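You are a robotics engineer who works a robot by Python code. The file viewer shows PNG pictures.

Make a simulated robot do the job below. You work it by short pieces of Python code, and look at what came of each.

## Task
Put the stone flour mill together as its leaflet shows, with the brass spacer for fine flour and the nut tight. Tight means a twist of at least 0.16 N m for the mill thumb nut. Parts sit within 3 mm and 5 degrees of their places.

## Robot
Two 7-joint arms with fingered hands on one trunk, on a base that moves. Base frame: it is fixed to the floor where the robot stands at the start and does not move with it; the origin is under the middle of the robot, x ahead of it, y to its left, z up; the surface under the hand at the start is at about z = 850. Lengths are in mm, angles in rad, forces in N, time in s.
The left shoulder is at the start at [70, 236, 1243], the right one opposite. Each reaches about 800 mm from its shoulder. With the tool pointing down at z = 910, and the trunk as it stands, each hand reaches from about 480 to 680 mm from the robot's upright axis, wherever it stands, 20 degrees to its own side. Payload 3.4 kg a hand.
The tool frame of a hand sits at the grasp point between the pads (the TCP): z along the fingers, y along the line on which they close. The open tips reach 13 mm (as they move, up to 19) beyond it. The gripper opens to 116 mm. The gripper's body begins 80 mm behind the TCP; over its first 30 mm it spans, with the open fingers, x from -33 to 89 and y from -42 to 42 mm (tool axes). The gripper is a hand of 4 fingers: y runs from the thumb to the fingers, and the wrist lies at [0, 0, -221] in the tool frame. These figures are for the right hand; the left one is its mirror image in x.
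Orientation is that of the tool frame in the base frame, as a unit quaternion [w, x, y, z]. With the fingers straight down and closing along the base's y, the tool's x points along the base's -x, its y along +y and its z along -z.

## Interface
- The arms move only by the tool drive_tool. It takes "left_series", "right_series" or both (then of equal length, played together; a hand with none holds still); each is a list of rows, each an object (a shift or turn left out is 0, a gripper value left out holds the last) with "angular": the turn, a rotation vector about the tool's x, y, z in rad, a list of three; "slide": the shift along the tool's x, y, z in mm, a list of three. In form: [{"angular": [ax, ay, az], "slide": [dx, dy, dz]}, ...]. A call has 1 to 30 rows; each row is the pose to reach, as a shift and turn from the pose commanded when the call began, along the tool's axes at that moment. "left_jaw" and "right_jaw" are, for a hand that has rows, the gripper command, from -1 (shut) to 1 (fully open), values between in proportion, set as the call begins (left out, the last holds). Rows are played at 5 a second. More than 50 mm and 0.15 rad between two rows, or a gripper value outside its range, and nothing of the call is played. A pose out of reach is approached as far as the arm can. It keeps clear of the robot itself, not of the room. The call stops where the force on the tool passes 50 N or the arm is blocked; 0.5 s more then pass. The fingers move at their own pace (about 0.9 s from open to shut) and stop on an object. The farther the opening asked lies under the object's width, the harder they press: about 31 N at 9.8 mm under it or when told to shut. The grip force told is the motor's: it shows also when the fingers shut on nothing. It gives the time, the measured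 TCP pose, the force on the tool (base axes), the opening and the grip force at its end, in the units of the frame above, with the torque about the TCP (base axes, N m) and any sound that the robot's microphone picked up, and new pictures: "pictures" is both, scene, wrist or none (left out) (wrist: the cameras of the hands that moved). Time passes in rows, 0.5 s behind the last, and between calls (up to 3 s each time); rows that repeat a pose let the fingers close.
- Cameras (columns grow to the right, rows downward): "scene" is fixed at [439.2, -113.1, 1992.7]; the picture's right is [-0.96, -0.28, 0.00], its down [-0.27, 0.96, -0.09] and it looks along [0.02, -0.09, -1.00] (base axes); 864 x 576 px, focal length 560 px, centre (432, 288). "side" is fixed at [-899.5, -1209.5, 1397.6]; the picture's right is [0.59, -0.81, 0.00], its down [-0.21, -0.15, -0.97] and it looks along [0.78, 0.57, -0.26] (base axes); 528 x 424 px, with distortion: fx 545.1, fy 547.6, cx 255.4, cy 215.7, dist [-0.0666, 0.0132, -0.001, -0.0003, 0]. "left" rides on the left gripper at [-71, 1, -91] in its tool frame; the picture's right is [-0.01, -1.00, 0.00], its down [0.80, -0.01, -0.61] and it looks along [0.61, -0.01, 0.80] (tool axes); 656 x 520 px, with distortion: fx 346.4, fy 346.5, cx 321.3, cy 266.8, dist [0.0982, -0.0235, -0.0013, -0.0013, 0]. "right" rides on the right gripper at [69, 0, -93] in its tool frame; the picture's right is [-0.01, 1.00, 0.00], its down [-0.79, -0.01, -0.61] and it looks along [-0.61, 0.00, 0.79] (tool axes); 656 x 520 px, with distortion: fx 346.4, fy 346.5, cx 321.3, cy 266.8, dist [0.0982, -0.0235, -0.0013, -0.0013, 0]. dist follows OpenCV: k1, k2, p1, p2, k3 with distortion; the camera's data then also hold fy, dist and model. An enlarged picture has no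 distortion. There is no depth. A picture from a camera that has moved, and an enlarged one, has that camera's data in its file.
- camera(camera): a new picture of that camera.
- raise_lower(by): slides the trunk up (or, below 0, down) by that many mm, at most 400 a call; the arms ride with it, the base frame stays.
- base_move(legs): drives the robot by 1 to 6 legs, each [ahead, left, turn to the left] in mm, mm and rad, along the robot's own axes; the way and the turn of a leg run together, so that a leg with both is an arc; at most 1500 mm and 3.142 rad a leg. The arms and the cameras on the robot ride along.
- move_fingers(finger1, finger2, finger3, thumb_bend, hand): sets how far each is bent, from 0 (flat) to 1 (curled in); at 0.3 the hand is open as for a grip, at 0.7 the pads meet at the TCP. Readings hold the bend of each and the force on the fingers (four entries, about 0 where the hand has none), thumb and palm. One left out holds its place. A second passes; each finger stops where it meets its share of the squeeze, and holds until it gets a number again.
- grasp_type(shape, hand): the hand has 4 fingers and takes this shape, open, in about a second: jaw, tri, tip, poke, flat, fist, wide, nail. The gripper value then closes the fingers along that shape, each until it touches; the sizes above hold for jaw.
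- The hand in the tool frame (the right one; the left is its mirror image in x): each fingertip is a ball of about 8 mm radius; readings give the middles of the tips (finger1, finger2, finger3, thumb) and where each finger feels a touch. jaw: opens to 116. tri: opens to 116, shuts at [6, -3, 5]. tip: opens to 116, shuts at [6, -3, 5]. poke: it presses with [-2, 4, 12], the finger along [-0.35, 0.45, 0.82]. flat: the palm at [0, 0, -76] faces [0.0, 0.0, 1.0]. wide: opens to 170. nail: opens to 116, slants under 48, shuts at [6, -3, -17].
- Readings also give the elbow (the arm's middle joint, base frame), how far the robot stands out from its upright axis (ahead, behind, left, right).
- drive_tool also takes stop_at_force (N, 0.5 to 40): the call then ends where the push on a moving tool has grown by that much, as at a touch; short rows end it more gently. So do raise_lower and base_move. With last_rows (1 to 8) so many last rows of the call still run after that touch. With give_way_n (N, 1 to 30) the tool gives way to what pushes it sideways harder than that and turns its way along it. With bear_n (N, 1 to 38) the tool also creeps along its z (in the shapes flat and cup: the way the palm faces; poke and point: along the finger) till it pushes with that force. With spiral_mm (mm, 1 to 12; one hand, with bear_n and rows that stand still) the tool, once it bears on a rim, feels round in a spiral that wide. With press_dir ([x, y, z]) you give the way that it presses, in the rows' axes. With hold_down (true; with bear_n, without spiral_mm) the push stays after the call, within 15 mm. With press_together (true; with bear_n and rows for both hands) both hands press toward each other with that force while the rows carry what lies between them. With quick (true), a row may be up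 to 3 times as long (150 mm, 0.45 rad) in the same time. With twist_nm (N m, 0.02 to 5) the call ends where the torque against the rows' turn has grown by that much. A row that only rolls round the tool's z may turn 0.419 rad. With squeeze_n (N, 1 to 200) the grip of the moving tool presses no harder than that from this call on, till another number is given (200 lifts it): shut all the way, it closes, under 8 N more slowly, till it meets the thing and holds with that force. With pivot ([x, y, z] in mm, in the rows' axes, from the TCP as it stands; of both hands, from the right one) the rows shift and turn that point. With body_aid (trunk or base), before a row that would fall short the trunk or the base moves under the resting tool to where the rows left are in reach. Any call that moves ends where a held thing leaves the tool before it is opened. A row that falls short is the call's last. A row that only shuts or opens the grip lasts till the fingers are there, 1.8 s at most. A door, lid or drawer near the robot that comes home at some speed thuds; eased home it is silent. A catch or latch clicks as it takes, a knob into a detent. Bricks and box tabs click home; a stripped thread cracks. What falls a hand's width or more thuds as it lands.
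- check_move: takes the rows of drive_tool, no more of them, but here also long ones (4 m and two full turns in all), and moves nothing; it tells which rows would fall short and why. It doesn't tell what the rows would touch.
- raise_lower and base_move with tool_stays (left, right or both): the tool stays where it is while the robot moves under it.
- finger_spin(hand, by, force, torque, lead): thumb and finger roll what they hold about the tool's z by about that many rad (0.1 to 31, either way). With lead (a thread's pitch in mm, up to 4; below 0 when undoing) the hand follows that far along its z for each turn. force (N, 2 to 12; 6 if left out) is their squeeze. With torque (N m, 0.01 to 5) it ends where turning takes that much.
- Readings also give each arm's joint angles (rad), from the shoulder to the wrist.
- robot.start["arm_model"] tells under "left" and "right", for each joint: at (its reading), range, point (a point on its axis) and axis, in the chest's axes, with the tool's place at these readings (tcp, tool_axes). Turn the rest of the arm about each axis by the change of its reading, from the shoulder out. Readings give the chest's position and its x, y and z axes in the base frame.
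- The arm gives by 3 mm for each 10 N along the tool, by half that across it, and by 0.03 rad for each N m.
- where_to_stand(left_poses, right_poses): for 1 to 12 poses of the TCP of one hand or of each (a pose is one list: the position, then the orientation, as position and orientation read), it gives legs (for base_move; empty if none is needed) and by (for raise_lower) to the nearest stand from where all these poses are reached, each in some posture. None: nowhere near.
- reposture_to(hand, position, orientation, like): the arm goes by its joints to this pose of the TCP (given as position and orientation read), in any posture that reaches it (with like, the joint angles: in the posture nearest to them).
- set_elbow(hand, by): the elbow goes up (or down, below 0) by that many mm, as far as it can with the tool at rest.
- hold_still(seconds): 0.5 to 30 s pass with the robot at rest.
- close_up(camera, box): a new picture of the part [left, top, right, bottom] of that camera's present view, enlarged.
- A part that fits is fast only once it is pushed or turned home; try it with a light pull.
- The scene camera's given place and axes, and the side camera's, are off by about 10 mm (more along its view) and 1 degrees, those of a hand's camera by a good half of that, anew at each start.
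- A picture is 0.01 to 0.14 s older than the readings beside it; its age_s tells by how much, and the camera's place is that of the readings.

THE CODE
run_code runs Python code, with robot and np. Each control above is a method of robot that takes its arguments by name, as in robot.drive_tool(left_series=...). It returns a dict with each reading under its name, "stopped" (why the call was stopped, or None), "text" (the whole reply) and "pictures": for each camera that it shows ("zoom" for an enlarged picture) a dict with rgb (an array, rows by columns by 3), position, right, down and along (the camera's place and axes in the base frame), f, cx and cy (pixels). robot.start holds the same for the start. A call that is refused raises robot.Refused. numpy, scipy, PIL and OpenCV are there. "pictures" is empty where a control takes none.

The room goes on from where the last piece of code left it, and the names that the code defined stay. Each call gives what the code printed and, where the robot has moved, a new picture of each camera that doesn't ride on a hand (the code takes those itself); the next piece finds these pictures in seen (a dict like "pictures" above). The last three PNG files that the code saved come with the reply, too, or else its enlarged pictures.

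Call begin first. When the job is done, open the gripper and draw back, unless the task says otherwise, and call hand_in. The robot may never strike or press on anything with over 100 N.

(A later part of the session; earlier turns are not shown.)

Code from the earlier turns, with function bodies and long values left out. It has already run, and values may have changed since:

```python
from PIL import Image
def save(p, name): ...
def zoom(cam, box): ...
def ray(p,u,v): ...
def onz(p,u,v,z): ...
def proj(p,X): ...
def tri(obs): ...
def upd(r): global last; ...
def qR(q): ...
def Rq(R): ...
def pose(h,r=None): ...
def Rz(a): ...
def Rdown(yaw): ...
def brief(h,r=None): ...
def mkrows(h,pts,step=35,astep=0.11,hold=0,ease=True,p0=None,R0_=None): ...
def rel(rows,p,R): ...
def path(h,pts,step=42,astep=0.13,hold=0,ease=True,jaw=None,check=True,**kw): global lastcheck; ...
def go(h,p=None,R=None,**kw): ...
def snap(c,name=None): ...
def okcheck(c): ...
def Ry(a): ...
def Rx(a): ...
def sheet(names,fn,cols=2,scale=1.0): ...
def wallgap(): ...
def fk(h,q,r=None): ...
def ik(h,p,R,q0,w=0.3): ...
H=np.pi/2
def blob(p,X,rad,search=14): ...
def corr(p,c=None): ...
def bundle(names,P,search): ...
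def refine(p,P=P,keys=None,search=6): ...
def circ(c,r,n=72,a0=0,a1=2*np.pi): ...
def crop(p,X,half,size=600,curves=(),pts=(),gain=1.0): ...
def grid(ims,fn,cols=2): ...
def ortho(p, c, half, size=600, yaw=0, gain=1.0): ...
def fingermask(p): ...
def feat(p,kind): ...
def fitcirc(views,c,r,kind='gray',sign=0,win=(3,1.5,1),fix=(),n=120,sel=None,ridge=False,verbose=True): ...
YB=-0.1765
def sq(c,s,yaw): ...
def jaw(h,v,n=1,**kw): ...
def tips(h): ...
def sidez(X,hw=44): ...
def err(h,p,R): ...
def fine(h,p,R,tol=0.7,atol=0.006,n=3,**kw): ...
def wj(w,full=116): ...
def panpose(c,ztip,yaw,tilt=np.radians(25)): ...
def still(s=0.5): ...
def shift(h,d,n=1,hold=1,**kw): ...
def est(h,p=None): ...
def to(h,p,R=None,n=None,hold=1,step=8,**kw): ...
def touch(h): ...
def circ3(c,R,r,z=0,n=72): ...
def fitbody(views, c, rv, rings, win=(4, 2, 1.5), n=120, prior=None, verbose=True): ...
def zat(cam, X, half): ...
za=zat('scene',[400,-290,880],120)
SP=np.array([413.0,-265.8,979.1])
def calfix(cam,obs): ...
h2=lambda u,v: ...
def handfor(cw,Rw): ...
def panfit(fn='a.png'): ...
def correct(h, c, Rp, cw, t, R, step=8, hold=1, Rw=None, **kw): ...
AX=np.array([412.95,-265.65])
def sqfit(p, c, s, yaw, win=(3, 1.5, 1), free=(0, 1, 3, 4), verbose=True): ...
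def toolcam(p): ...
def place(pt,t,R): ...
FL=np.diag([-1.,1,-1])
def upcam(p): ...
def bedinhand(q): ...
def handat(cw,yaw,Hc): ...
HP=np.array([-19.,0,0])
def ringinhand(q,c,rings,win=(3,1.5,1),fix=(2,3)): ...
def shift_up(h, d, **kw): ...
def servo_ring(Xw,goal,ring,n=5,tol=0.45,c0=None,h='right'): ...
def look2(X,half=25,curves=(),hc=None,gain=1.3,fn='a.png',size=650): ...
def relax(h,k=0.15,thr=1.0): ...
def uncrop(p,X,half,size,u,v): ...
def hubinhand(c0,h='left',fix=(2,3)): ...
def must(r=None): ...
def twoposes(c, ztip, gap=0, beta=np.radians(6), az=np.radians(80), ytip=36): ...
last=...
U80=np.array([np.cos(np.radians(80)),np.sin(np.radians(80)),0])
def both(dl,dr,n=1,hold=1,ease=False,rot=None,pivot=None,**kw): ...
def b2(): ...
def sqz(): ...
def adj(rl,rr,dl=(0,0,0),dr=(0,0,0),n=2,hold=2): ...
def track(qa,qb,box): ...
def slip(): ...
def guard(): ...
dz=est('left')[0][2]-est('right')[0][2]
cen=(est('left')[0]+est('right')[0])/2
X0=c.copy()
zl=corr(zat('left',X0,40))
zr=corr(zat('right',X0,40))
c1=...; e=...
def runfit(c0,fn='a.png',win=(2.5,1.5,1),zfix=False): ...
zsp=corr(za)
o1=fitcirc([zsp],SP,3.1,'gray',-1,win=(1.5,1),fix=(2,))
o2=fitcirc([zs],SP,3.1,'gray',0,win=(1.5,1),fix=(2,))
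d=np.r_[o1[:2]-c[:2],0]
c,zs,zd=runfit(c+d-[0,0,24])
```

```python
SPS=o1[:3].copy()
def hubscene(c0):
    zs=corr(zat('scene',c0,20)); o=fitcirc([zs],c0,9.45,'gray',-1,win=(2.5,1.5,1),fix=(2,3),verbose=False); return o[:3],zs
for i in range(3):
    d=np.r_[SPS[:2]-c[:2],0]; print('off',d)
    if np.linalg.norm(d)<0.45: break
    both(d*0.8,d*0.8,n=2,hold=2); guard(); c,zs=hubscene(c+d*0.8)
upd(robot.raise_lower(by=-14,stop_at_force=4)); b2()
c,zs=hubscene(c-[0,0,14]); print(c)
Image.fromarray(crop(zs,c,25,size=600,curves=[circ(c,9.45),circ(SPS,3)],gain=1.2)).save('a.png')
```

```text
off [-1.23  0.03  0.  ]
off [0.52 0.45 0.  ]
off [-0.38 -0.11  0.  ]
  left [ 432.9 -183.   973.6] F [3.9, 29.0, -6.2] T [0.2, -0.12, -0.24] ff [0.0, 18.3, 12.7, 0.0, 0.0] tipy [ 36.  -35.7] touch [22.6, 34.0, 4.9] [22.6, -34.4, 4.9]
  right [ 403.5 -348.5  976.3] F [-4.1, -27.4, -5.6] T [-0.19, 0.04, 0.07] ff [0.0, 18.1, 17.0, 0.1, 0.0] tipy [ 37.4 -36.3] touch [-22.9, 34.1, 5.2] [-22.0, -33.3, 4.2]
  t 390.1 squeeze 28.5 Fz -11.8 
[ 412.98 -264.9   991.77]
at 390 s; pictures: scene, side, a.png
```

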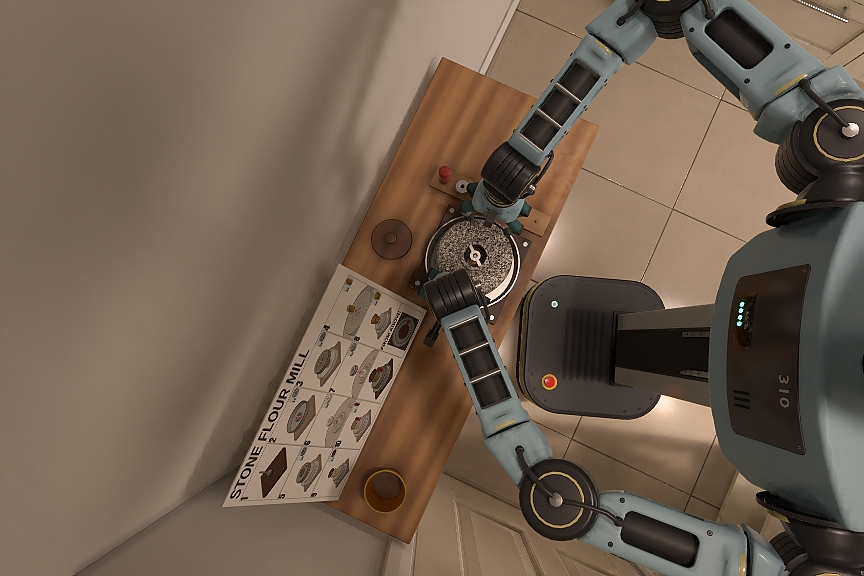

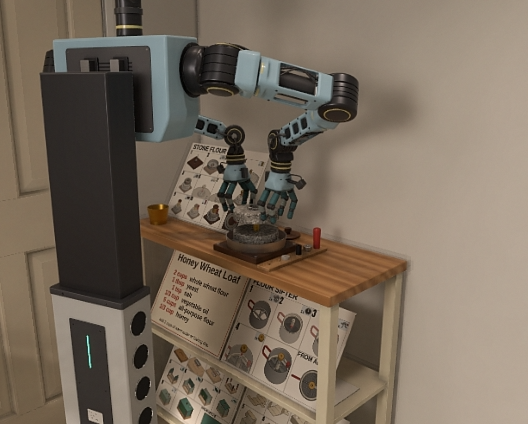

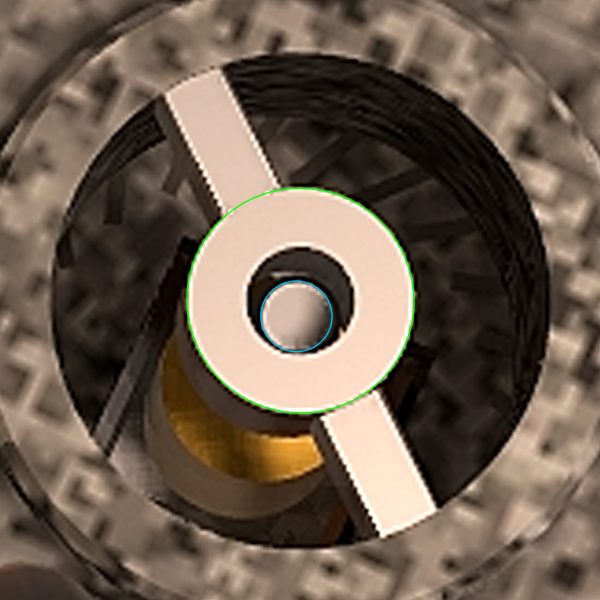

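```python
def net(): return np.array(last['left_ft_force'])+np.array(last['right_ft_force'])
for dz in (-12,-12,-14):
    upd(robot.raise_lower(by=dz,stop_at_force=5)); b2(); print('net',net())
    if last['stopped']: break
    F=net(); F[2]=0
    if np.linalg.norm(F)>2.5: both(F*0.1,F*0.1,n=1,hold=2)
zd=corr(zat('side',[*AX,935],80)); Image.fromarray(crop(zd,[*AX,935],80,size=900,gain=1.3)).save('a.png')
```

```text
left [ 431.9 -183.3  962.2] F [4.7, 29.1, -5.7] T [0.19, -0.13, -0.26] ff [0.1, 18.4, 12.8, 0.1, 0.1] tipy [ 36.  -35.7] touch [23.0, 34.5, 4.8] [23.3, -34.1, 4.5]
  right [ 403.4 -348.2  963. ] F [-3.9, -29.6, -5.6] T [-0.24, 0.02, 0.06] ff [0.0, 18.5, 16.9, 0.1, 0.0] tipy [ 37.4 -36.3] touch [-23.1, 34.2, 4.7] [-21.7, -32.8, 5.2]
  t 391.6 squeeze 29.7 Fz -11.3 
net [  0.8  -0.5 -11.3]
  left [ 430.7 -182.6  950.5] F [4.5, 29.3, -6.4] T [0.22, -0.09, -0.26] ff [0.1, 18.5, 12.6, 0.1, 0.0] tipy [ 36.5 -35.7] touch [23.6, 35.1, 5.7] [22.8, -33.3, 5.2]
  right [ 402.2 -347.8  952.5] F [-3.4, -28.8, -5.2] T [-0.19, 0.05, 0.06] ff [0.1, 18.1, 16.9, 0.1, 0.0] tipy [ 37.4 -36.3] touch [-23.3, 34.0, 4.9] [-21.7, -32.8, 5.0]
  t 393.2 squeeze 29.3 Fz -11.6 
net [  1.1   0.5 -11.6]
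  left [ 430.2 -180.7  938.4] F [1.2, 7.3, -0.7] T [0.06, -0.02, -0.09] ff [0.0, 6.1, 4.2, 0.0, 0.1] tipy [ 33.  -35.3] touch [24.4, 30.8, 4.9] [24.1, -32.8, 4.5]
  right [ 400.8 -351.6  937.8] F [-0.5, -8.3, -0.8] T [-0.03, -0.02, 0.0] ff [0.1, 7.3, 7.2, 0.0, 0.0] tipy [ 32.8 -34.1] touch [-22.9, 29.9, 5.6] [-22.9, -29.2, 4.9]
  t 395.0 squeeze 7.8 Fz -1.5 the force on the tool changed by as much as was asked; the commanded pose is now the measured one
net [ 0.7 -1.  -1.5]
at 395 s; pictures: scene, side, a.png
```

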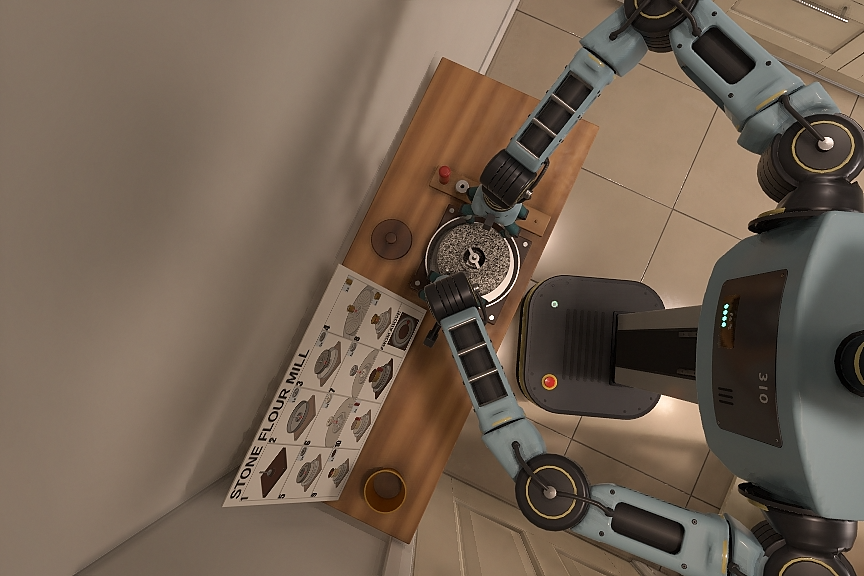

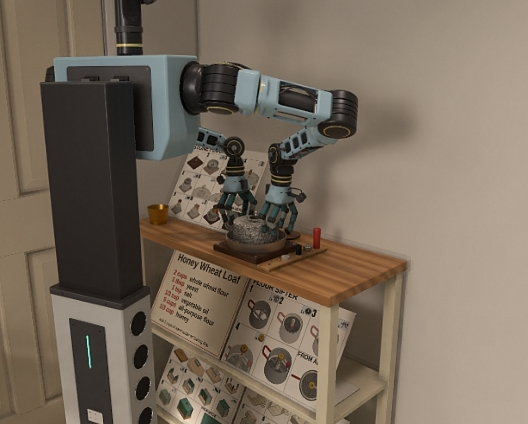

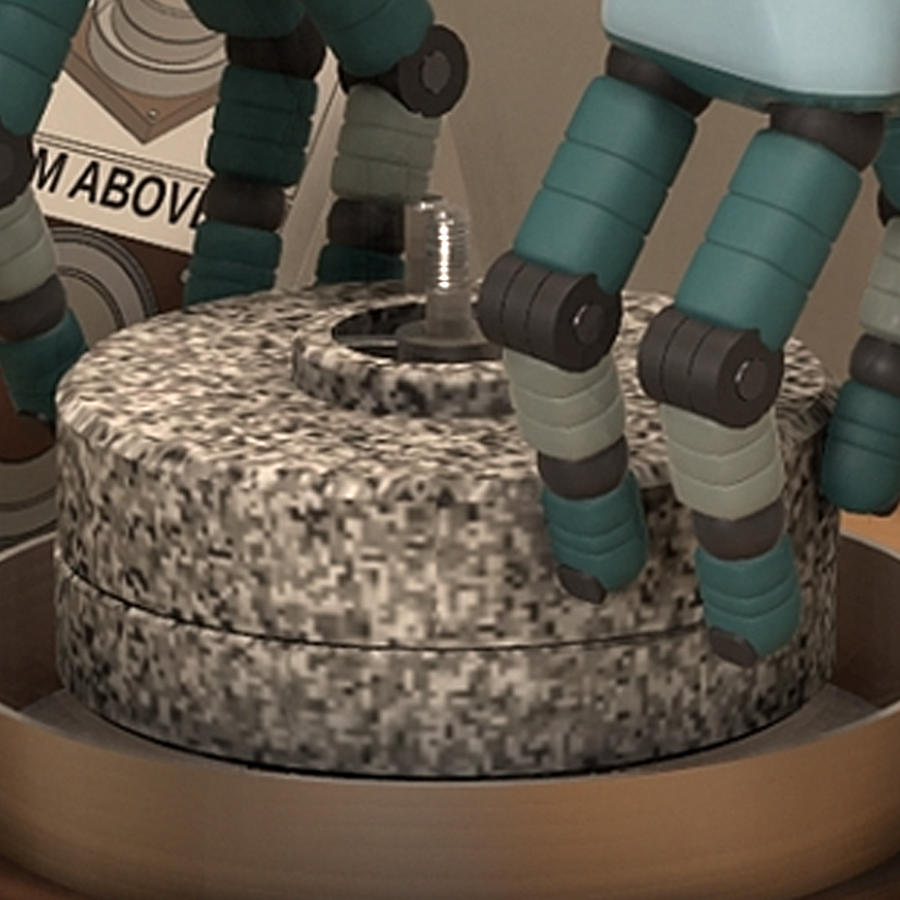

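```python
both(U80*8,-U80*8,n=4,hold=1); b2(); must()
both([0,0,70],[0,0,70],n=6,hold=0,ease=True); must()
go('right',[380,-500,1080],Rdown(np.radians(130))); must()
t,R=pose('left'); go('left',t+[0,40,40],R); must(); print(wallgap())
def pinaz(az0,fn=None):
    X=np.r_[AX+55*np.array([np.cos(az0),np.sin(az0)]),968.5]
    zs=corr(zat('scene',[*AX,955],20)); o=fitcirc([zs],X,3.2,'gray',0,win=(4,2,1),fix=(2,3),verbose=False)
    if fn: Image.fromarray(crop(zs,[*AX,955],90,size=800,curves=[circ(o,3.2),circ([*AX,946],69.8)])).save(fn)
    print('pin',o[:3],np.linalg.norm(o[:2]-AX),np.degrees(np.arctan2(o[1]-AX[1],o[0]-AX[0]))); return o[:3]
pin=pinaz(np.radians(40),'a.png')
zd=corr(zat('side',[*AX,935],80)); Image.fromarray(crop(zd,[*AX,935],80,size=900,gain=1.3,curves=[circ([*AX,957],9.5),circ(pin,4)])).save('b.png')
```

```text
left [ 431.1 -174.7  938.6] F [-0.1, 0.1, -0.4] T [0.03, 0.02, 0.01] ff [0.0, 0.0, 0.0, 0.1, 0.0] tipy [ 36.  -35.6] touch None None
  right [ 401.4 -354.8  939.7] F [0.3, 0.1, -0.7] T [-0.03, -0.01, -0.02] ff [0.0, 0.0, 0.1, 0.0, 0.0] tipy [ 35.7 -36.1] touch None None
  t 397.4 squeeze -0.0 Fz -1.1 
211.345
pin [ 454.95 -228.44  968.5 ] 56.11062717991903 41.53795676899671
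at 402 s; pictures: scene, side, a.png, b.png
```

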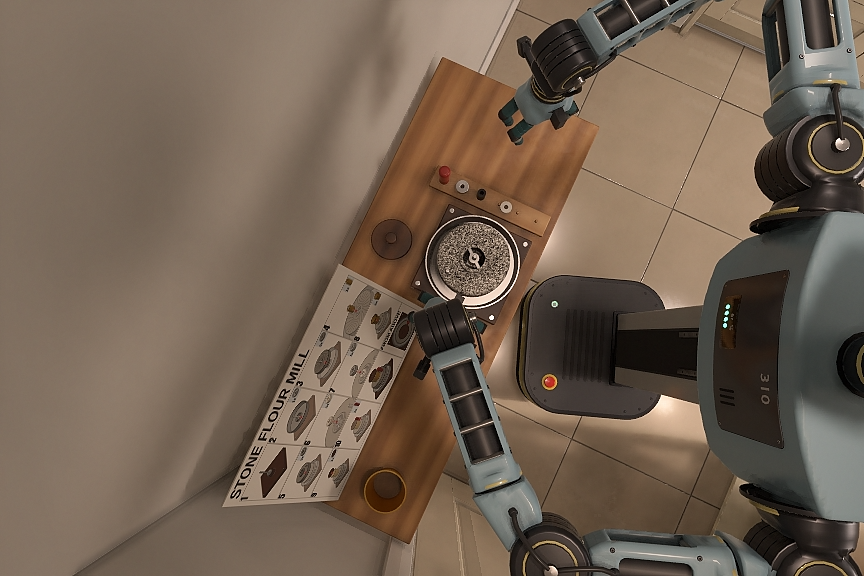

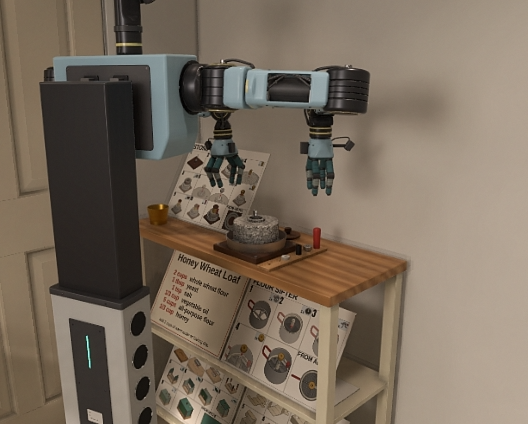

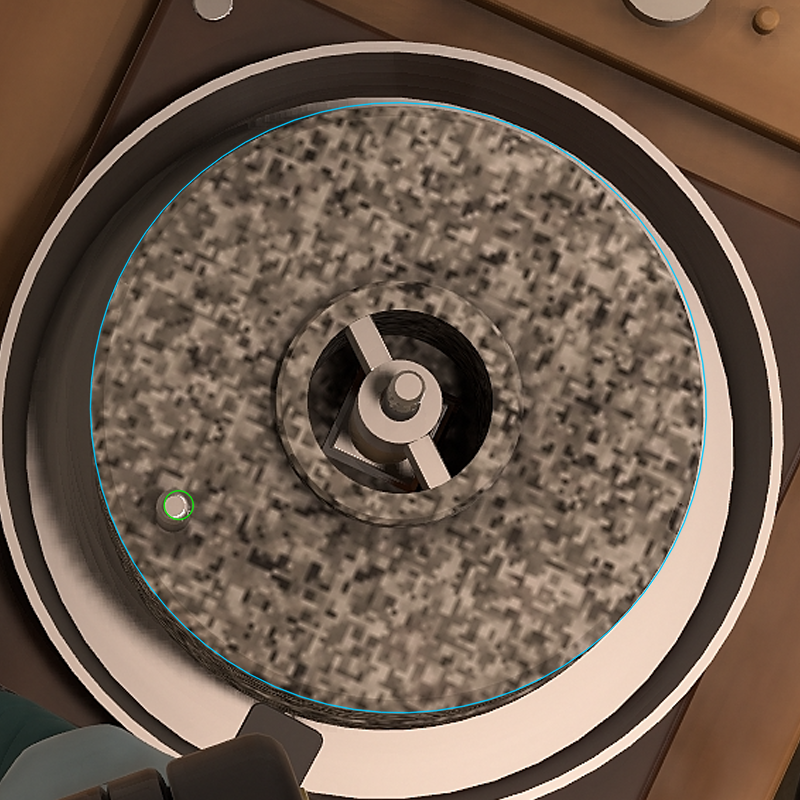

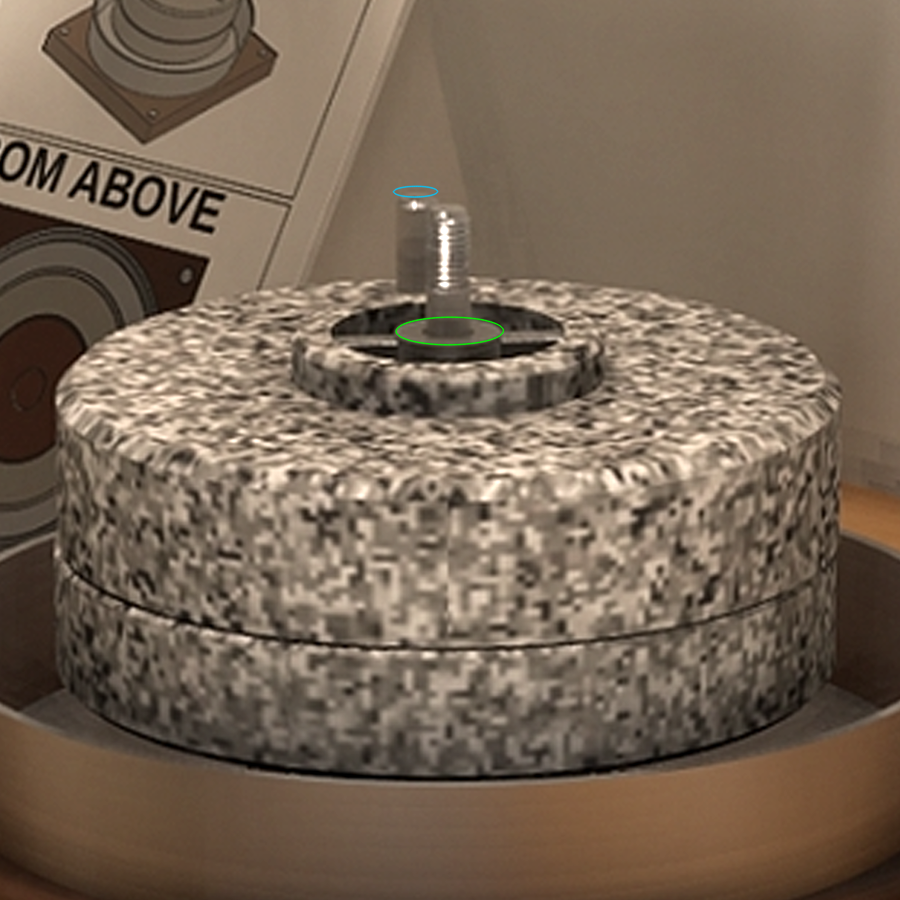

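```python
def roll(h,ang,step=0.12,hold=1,ease=True,**kw):
    # ang: turn about the world's up axis (tool pointing down)
    n=min(29,max(1,int(np.ceil(abs(ang)/step*(1.3 if ease else 1))))); rows=[]
    for i in range(n):
        s=(i+1)/n
        if ease: s=0.5*s+0.5*(3*s*s-2*s**3)
        rows.append({'angular':[0,0,-ang*s]})
    return upd(robot.drive_tool(**{h+'_series':rows+[rows[-1]]*hold},**kw))
Ra=Rdown(np.radians(62))
go('left',[*AX,1040],Ra); must(); upd(robot.grasp_type(shape='wide',hand='left')); jaw('left',0.88,2)
go('left',[*AX,975],Ra,step=20); must(); to('left',[*AX,960],Ra,stop_at_force=4); must(); to('left',[*AX,939],Ra,step=4,stop_at_force=4); must(); brief('left')
c=robot.check_move(left_series=[{'angular':[0,0,a]} for a in np.linspace(0.1,2.5,20)]); print(c['text'][:200])
jaw('left',0.4,4,squeeze_n=9); brief('left'); touch('left')
if okcheck(c):
    for k in range(3):
        roll('left',np.radians(-47.2),step=0.09,twist_nm=0.6); brief('left'); must()
    touch('left')
q=corr(snap('left')); 
X=np.r_[AX+56*np.array([np.cos(YB-H),np.sin(YB-H)]),966.5]
Image.fromarray(crop(q,[*AX,950],85,size=700,curves=[circ(X,4),circ([*AX,957],9.5)],gain=1.3)).save('a.png')
```

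```text
left t 410.3 p [ 412.4 -266.2  943.2] yaw 62.1 z [0.003, -0.001, -1.0] F [0.3, 0.0, -0.5] T [0.0, 0.02, 0.02] w 161.8 gf 0.1 stop None
every row is in reach
left fingertips at the last pose, as now bent (base frame): [[502.0, -271.0, 952.0], [497.0, -233.0, 952.0], [322.0, -260.0, 952.0], [326.0, -297.0, 952.0]]
left t 412.1 p [ 412.7 -267.2  943.4] yaw 62.1 z [0.003, -0.001, -1.0] F [0.3, 0.3, 2.9] T [-0.01, 0.0, 0.0] w 132.0 gf 9.3 stop None
   ff [8.1, 6.7, 7.8, 0.0, 7.3, 0.0] tips [[-19.3, 74.0, 1.4], [18.9, 72.8, 0.7], [19.5, -72.4, -0.1], [-19.3, -73.6, -0.3]]
    left_touch [[-18.6, 68.0, 0.3], [16.8, 67.5, 1.0], [18.2, -67.4, 0.7], [-16.5, -67.2, 1.0]]
left t 414.9 p [ 412.1 -266.9  944.3] yaw 14.9 z [0.008, -0.001, -1.0] F [1.0, 0.0, 3.0] T [-0.1, -0.05, 0.08] w 132.3 gf 8.9 stop None
left t 417.7 p [ 411.6 -266.   943.7] yaw -32.3 z [-0.002, -0.001, -1.0] F [-0.5, 0.7, 2.5] T [-0.04, -0.04, 0.07] w 132.6 gf 9.1 stop None
left t 420.6 p [ 411.2 -265.6  944. ] yaw -79.4 z [-0.001, 0.006, -1.0] F [0.0, 1.7, 3.5] T [-0.02, 0.23, 0.16] w 133.8 gf 8.6 stop None
   ff [9.2, 6.1, 7.8, 0.1, 7.5, 0.0] tips [[-18.3, 73.4, -0.4], [19.7, 73.3, -0.5], [18.9, -71.8, 1.4], [-17.7, -72.2, 0.1]]
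    left_touch [[-18.0, 67.8, 1.2], [17.4, 68.0, 2.2], [17.9, -66.2, 0.7], [-17.0, -66.4, 1.2]]
at 421 s; pictures: scene, side, a.png
```

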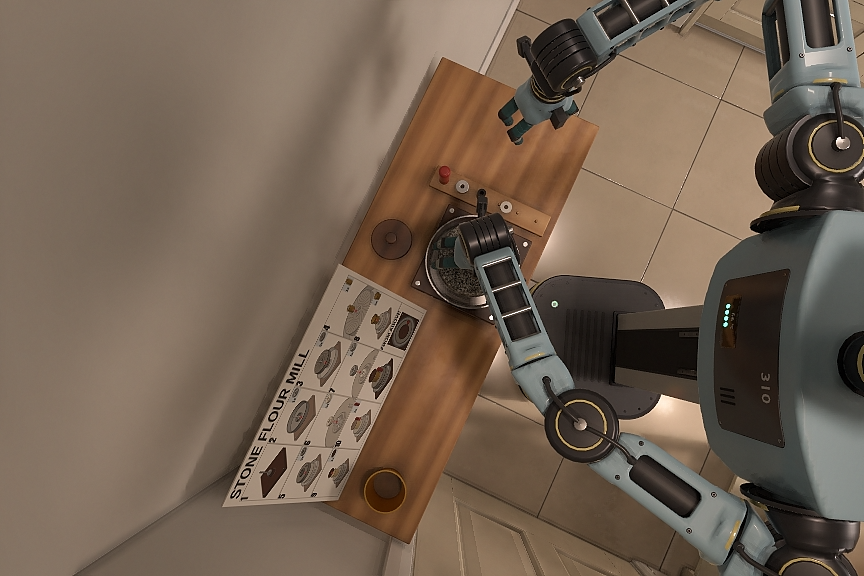

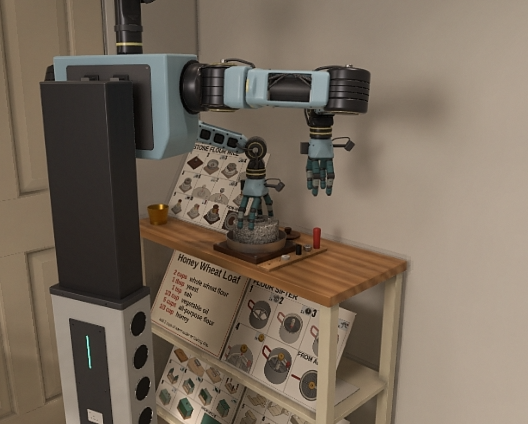

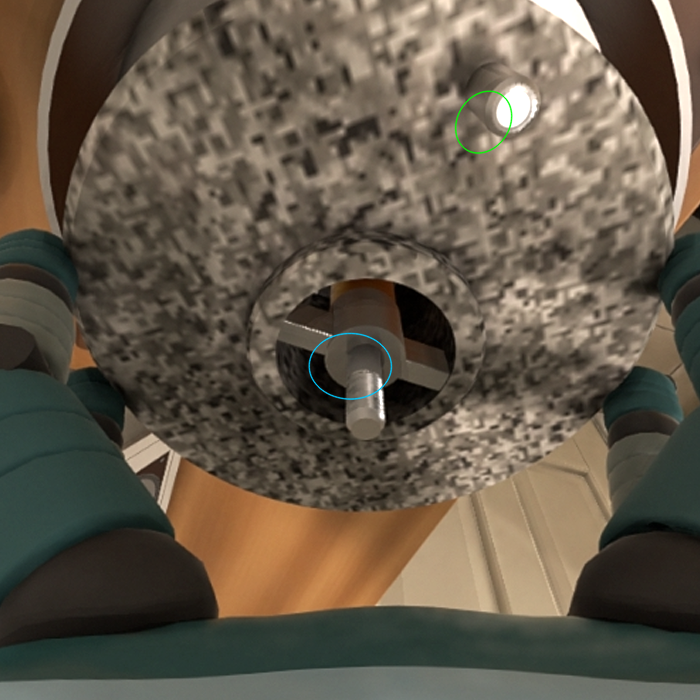

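```python
jaw('left',0.88,3,squeeze_n=200); shift('left',[0,0,50],n=5,hold=0,stop_at_force=5); must()
t,R=pose('left'); go('left',[*AX,1060],R); must(); upd(robot.grasp_type(shape='jaw',hand='left'))
go('left',[410,-90,1090],Rdown(np.radians(0))); must(); print(wallgap())
pin=pinaz(np.radians(-101),'a.png')
```

```text
170.3181
pin [ 401.63 -320.27  968.5 ] 55.78313538885984 -101.7102914733721
at 430 s; pictures: scene, side, a.png
```

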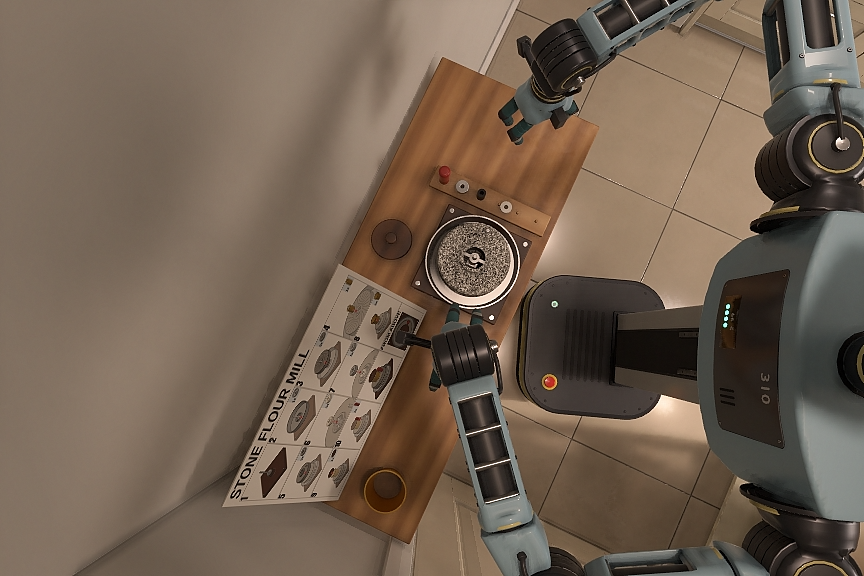

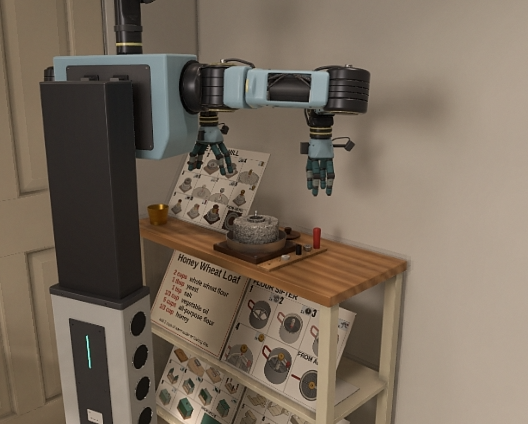

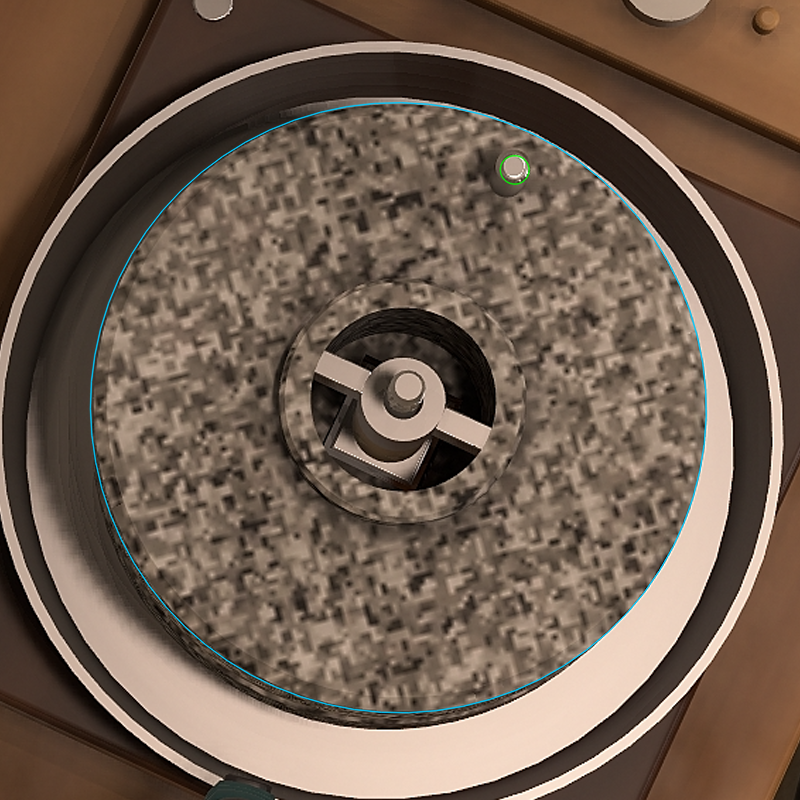

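```python
WA=np.array([373.7,-397.45,870.2]); YW=np.radians(215); RW=Rdown(YW)
tg=handat([WA[0],WA[1],876],YW,HP)
go('right',[360,-450,1060],Rdown(np.radians(190)),jaw=wj(33)); must()
go('right',tg+[0,-10,100],RW); must(); go('right',tg+[0,0,35],RW,step=20,hold=1); must(); brief('right'); print(last['right_joint angles'])
c0,p,e=servo_ring(WA,np.array([-19,0.3]),(4.5,'gray',1,None),n=2)
t,R=est('right'); print(t)
Image.fromarray(crop(p,c0,45,size=650,curves=[circ(c0,12),circ(c0,4.5)],pts=[[-19,0,c0[2]]],gain=1.3)).save('a.png')
save(zat('side',[380,-380,905],70),'b.png')
```

```text
right t 435.5 p [ 358.3 -407.4  911.7] yaw -144.8 z [0.001, 0.004, -1.0] F [0.4, 0.6, -0.2] T [0.02, 0.02, 0.02] w 34.1 gf 0.1 stop None
[1.204, 1.147, -1.902, 1.981, -2.026, 1.038, -1.021]
  circle [-19.6    1.36 -41.18   4.5 ] n 120 med 0.07
  circle [-19.09   0.62 -41.18   4.5 ] n 120 med 0.07
[ 358.29 -409.03  910.83]
at 436 s; pictures: scene, side, a.png, b.png
```

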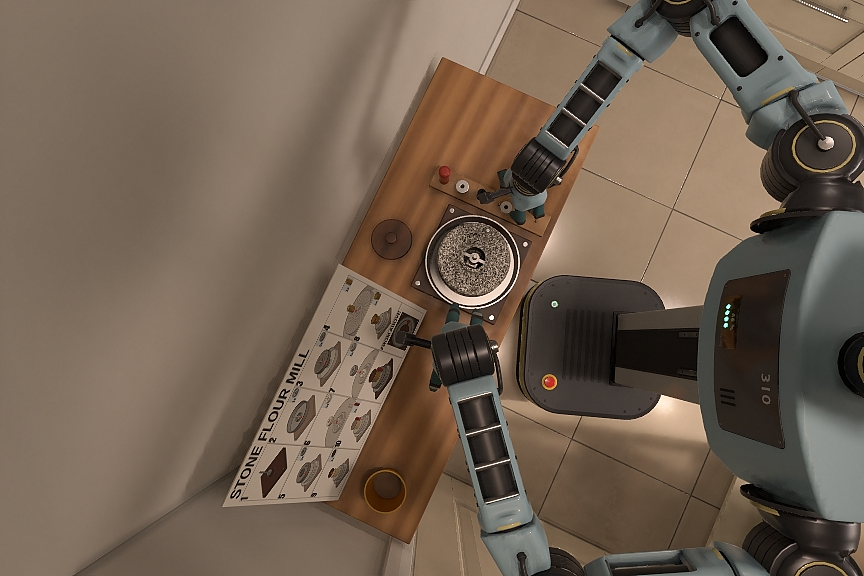

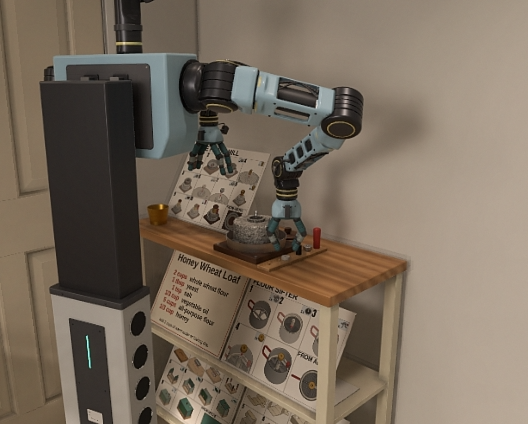

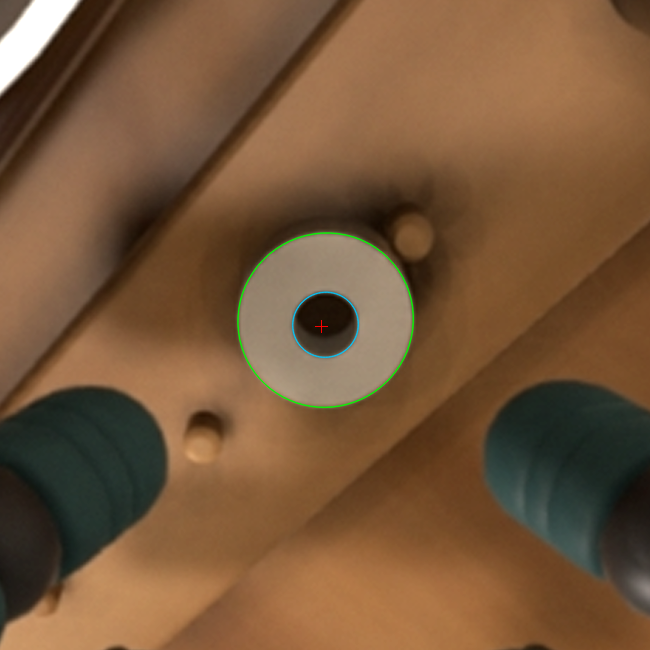

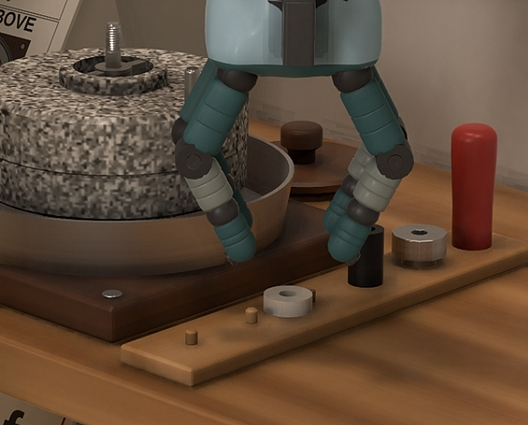

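```python
shift('right',[0,0,-28],n=7,hold=2,stop_at_force=3); must(); brief('right')
c0,p,e=servo_ring(WA,np.array([-19,0.5]),(4.5,'gray',1,None),n=4)
shift('right',[0,0,-11],n=11,hold=0,stop_at_force=2.5); still(0.5); brief('right'); touch('right')
Fz=last['right_ft_force'][2]
shift('right',[0,0,max(0,Fz)*0.3+0.3],n=1,hold=2); brief('right'); touch('right')
q=snap('right'); t,R=est('right',q); cc=FL@R.T@(WA-t); o,p=ringinhand(q,cc,[(4.5,'gray',1,None)]); print(t)
grid([crop(p,o[0][:3],35,size=600,curves=[circ(o[0],12),circ(o[0],4.5)],pts=[[-19,0,cc[2]]],gain=1.3),crop(corr(zat('side',WA,30)),WA+[0,0,10],45,size=600,gain=1.3)],'a.png')
```

```text
right t 438.0 p [ 359.1 -410.1  883.4] yaw -144.8 z [0.001, 0.004, -1.0] F [-1.1, 0.8, -0.4] T [-0.02, -0.01, 0.01] w 34.1 gf 0.0 stop None
  circle [-19.76   0.11 -12.86   4.5 ] n 120 med 0.07
  circle [-19.08  -0.17 -12.86   4.5 ] n 120 med 0.07
  circle [-18.87   0.79 -12.86   4.5 ] n 120 med 0.07
right t 442.4 p [ 358.7 -407.6  873.9] yaw -144.8 z [0.001, 0.004, -1.0] F [0.2, 0.1, 0.0] T [-0.04, -0.01, -0.01] w 34.3 gf 0.2 stop None
   ff [0.1, 0.0, 0.1, 0.0, 0.1, 0.0] tips [[18.7, 25.3, 3.6], [-18.5, 25.9, 5.2], [-18.9, -25.0, 4.9], [17.2, -25.7, 5.3]]
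right t 443.0 p [ 358.7 -407.6  873.9] yaw -144.8 z [0.001, 0.004, -1.0] F [-0.3, 0.4, 0.2] T [-0.01, -0.01, 0.0] w 34.3 gf 0.2 stop None
   ff [0.0, 0.1, 0.0, 0.0, 0.1, 0.1] tips [[18.7, 25.3, 3.6], [-18.5, 25.9, 5.2], [-18.9, -25.0, 4.9], [17.2, -25.7, 5.3]]
  circle [-19.07   1.26  -3.47   4.5 ] n 120 med 0.1
[ 358.03 -406.65  873.6 ]
at 443 s; pictures: scene, side, a.png
```

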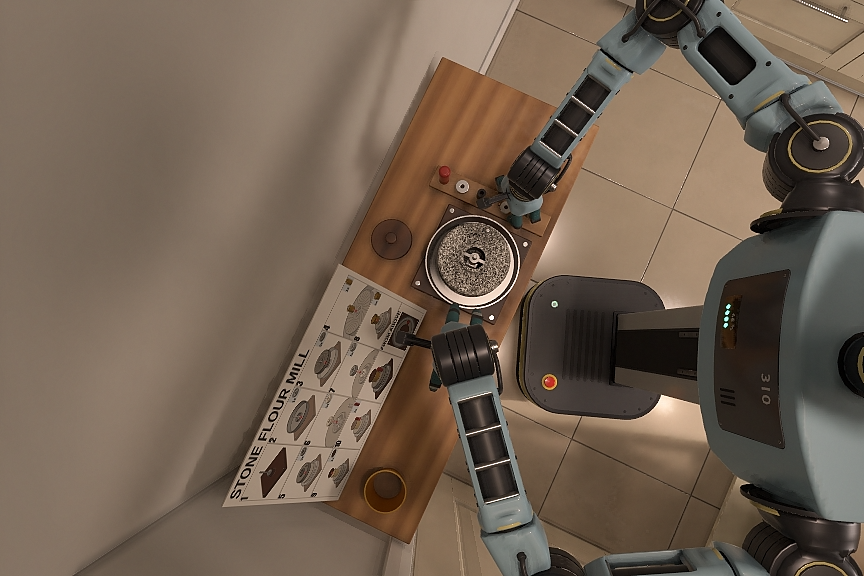

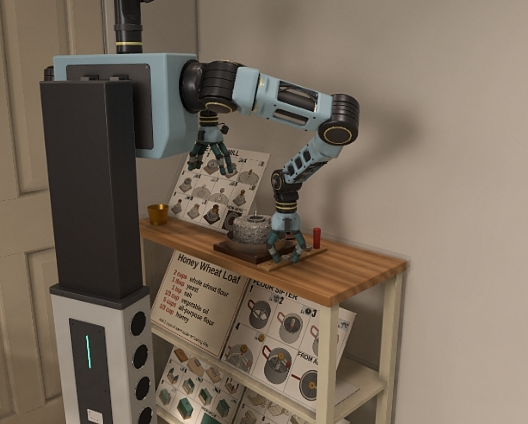

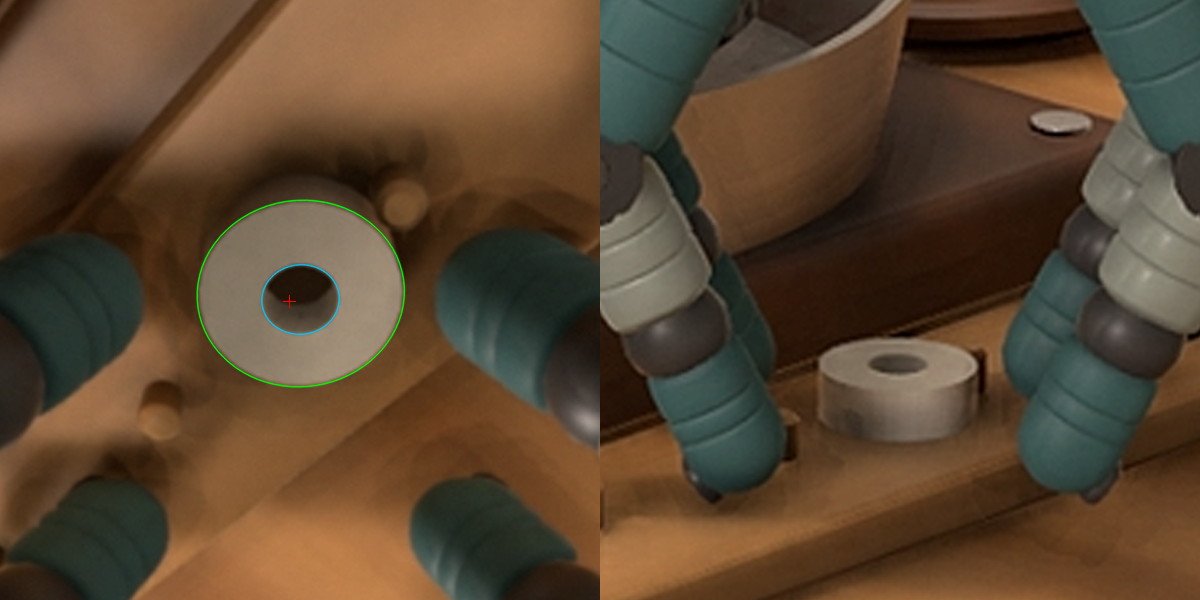

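```python
shift_up('right',[0,0.5,0],n=1,hold=0)
for i in range(6):
    shift('right',[0,0,-0.7],n=1,hold=2); brief('right')
    if max(last['right_finger forces'])>0.5: break
touch('right')
Fz=last['right_ft_force'][2]
shift('right',[0,0,max(0,Fz)*0.3+0.4],n=1,hold=2); brief('right'); touch('right')
jaw('right',-1,6,squeeze_n=6); brief('right'); touch('right')
q=snap('right'); t,R=est('right',q); cc=FL@R.T@(WA-t); o,p=ringinhand(q,cc,[(4.5,'gray',1,None)]); print(t)
grid([crop(p,o[0][:3],35,size=600,curves=[circ(o[0],12),circ(o[0],4.5)],pts=[[-19,0,cc[2]]],gain=1.3),crop(corr(zat('side',WA,30)),WA+[0,0,10],45,size=600,gain=1.3)],'a.png')
```

```text
right t 444.2 p [ 359.6 -406.7  872.7] yaw -144.8 z [0.001, 0.004, -1.0] F [-0.5, -1.2, 2.2] T [0.0, 0.03, 0.03] w 34.4 gf 0.1 stop None
   ff [0.7, 0.0, 1.6, 0.1, 0.1, 0.1] tips [[18.7, 25.3, 3.6], [-18.5, 25.9, 5.2], [-18.9, -25.0, 4.9], [17.2, -25.7, 5.3]]
    right_touch [[16.7, 26.9, 13.7], None, [-20.3, -27.3, 14.2], None]
right t 444.9 p [ 359.7 -410.   874.5] yaw -144.8 z [0.001, 0.004, -1.0] F [-0.3, -0.1, -0.5] T [0.01, 0.01, 0.0] w 34.4 gf 0.1 stop None
   ff [0.0, 0.1, 0.1, 0.0, 0.0, 0.0] tips [[18.7, 25.3, 3.6], [-18.5, 25.9, 5.2], [-18.9, -25.0, 4.9], [17.2, -25.7, 5.3]]
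right t 446.9 p [ 359.5 -409.9  874.9] yaw -144.7 z [0.001, 0.004, -1.0] F [-0.2, -1.0, 0.9] T [0.02, -0.03, -0.02] w 12.4 gf 6.1 stop None
   ff [5.4, 0.0, 0.0, 0.0, 5.7, 0.0] tips [[19.7, 18.1, 3.9], [-19.7, 5.7, 4.3], [-18.5, -6.0, 3.5], [17.7, -15.9, 4.4]]
    right_touch [[18.4, 13.1, 6.6], None, None, [18.9, -10.4, 5.8]]
  circle [-18.58   0.96  -4.5    4.5 ] n 120 med 0.07
[ 358.75 -408.18  874.64]
at 447 s; pictures: scene, side, a.png
```

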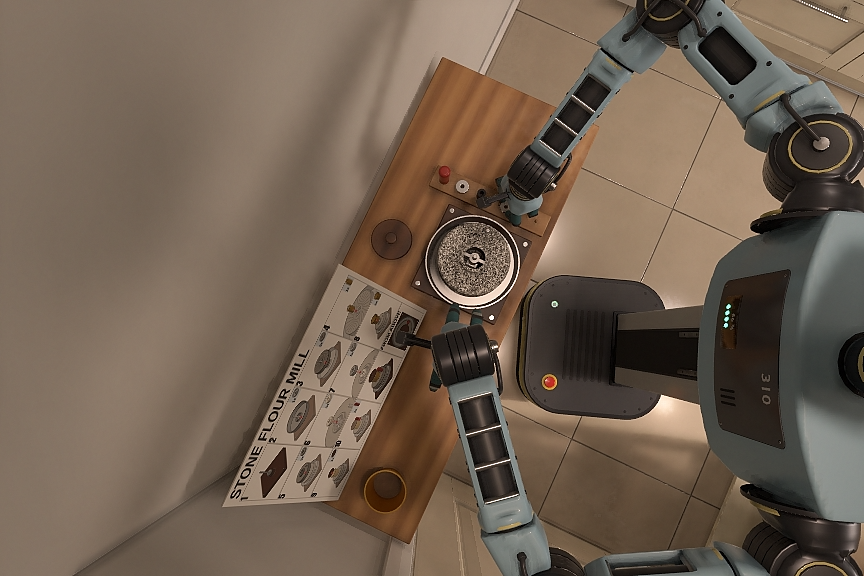

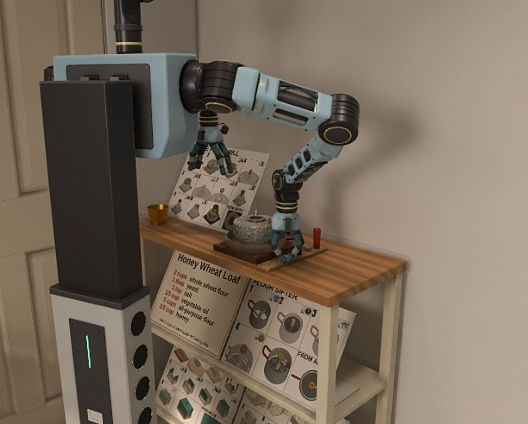

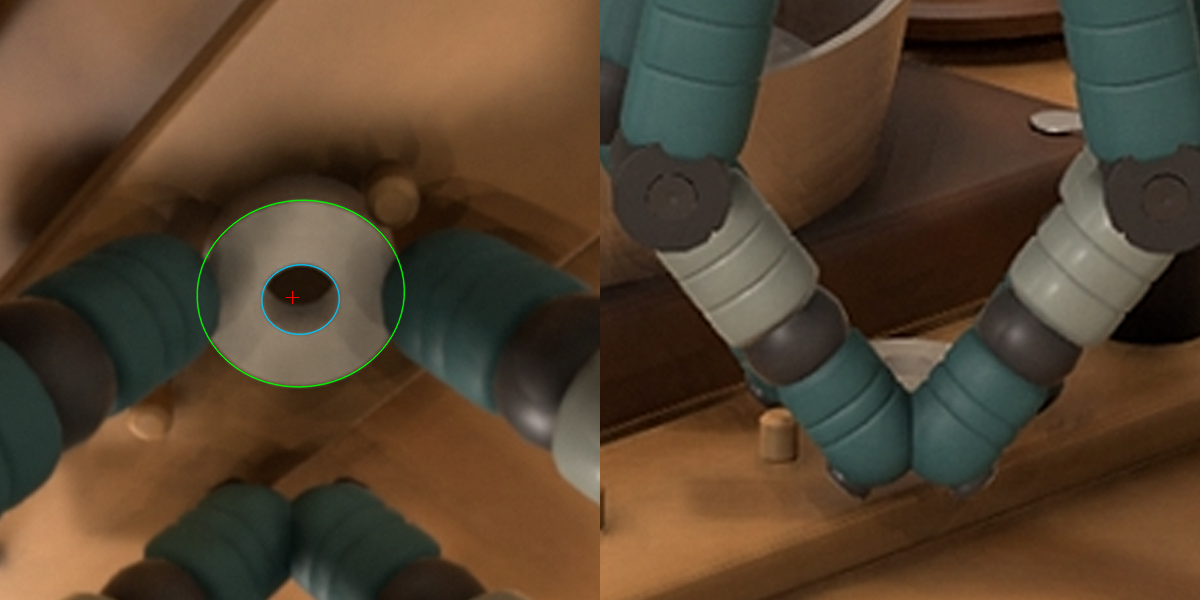

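```python
for i in range(4):
    shift('right',[0,0,-0.8],n=1,hold=2); brief('right'); touch('right')
    if last['right_ft_force'][2]>6: break
shift('right',[0,0,8],n=4,hold=2); brief('right'); touch('right'); must()
q=snap('right'); o,p=ringinhand(q,[-18.6,1,-3.5],[(4.5,'gray',1,None),(12,'gray',-1,'near')],fix=(3,))
still(3); touch('right')
q=snap('right'); o,p=ringinhand(q,[-18.6,1,-3.5],[(4.5,'gray',1,None)],fix=(3,))
grid([crop(p,o[0][:3],35,size=600,curves=[circ(o[0],12),circ(o[0],4.5)],gain=1.3),crop(corr(zat('side',WA,30)),WA+[0,0,10],45,size=600,gain=1.3)],'a.png')
```

```text
right t 447.6 p [ 359.5 -409.9  875. ] yaw -144.7 z [0.001, 0.004, -1.0] F [0.1, 1.0, 1.0] T [0.03, -0.01, 0.01] w 11.9 gf 5.9 stop None
   ff [5.1, 0.1, 0.0, 0.0, 5.7, 0.0] tips [[19.7, 18.1, 3.9], [-19.7, 5.7, 4.3], [-18.5, -6.0, 3.5], [17.7, -15.9, 4.4]]
    right_touch [[18.3, 12.9, 6.0], None, None, [18.9, -11.6, 6.1]]
right t 448.3 p [ 359.6 -407.6  874.8] yaw -144.8 z [0.003, 0.005, -1.0] F [-0.2, -1.0, 3.2] T [0.04, -0.08, 0.01] w 11.9 gf 6.2 stop None
   ff [7.0, 0.0, 0.0, 0.0, 6.5, 0.1] tips [[19.7, 18.1, 3.9], [-19.7, 5.7, 4.3], [-18.5, -6.0, 3.5], [17.7, -15.9, 4.4]]
    right_touch [[18.0, 13.5, 6.9], None, None, [19.4, -11.2, 5.8]]
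right t 449.0 p [ 359.7 -407.5  874.7] yaw -144.9 z [0.005, 0.006, -1.0] F [-0.6, -1.2, 4.7] T [0.04, -0.06, 0.01] w 11.9 gf 6.5 stop None
   ff [7.8, 0.0, 0.1, 0.0, 7.4, 0.0] tips [[19.7, 18.1, 3.9], [-19.7, 5.7, 4.3], [-18.5, -6.0, 3.5], [17.7, -15.9, 4.4]]
    right_touch [[18.5, 13.6, 7.7], None, None, [18.3, -12.1, 6.5]]
right t 449.7 p [ 359.7 -407.5  874.6] yaw -144.9 z [0.006, 0.006, -1.0] F [-0.5, -0.2, 8.1] T [0.07, -0.12, -0.02] w 12.0 gf 6.0 stop None
   ff [9.3, 0.0, 0.0, 0.0, 9.0, 0.0] tips [[19.7, 18.1, 3.9], [-19.7, 5.7, 4.3], [-18.5, -6.0, 3.5], [17.7, -15.9, 4.4]]
    right_touch [[17.4, 15.1, 8.6], None, None, [17.9, -11.8, 7.4]]
right t 451.2 p [ 358.1 -408.1  878.6] yaw -144.8 z [0.0, 0.006, -1.0] F [0.0, -0.2, 1.3] T [0.05, 0.02, 0.03] w 9.2 gf 5.7 stop None
   ff [1.9, 0.1, 0.0, 0.0, 1.8, 0.1] tips [[19.4, 11.7, 3.3], [-19.7, 5.7, 4.3], [-18.5, -6.0, 3.5], [18.2, -11.6, 2.8]]
    right_touch [[16.8, 11.2, 11.7], None, None, [16.6, -11.8, 11.9]]
  circle [-17.32   0.21 -11.44   4.5 ] n 65 med 0.04
  circle [-22.9    0.17   2.67  12.  ] n 42 med 0.13
   ff [2.1, 0.0, 0.1, 0.1, 2.0, 0.0] tips [[19.4, 11.7, 3.3], [-19.7, 5.7, 4.3], [-18.5, -6.0, 3.5], [18.2, -11.6, 2.8]]
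    right_touch [[17.4, 12.4, 11.2], None, None, [17.4, -11.6, 12.2]]
  circle [-17.5    0.25 -11.25   4.5 ] n 65 med 0.05
at 454 s; pictures: scene, side, a.png
```

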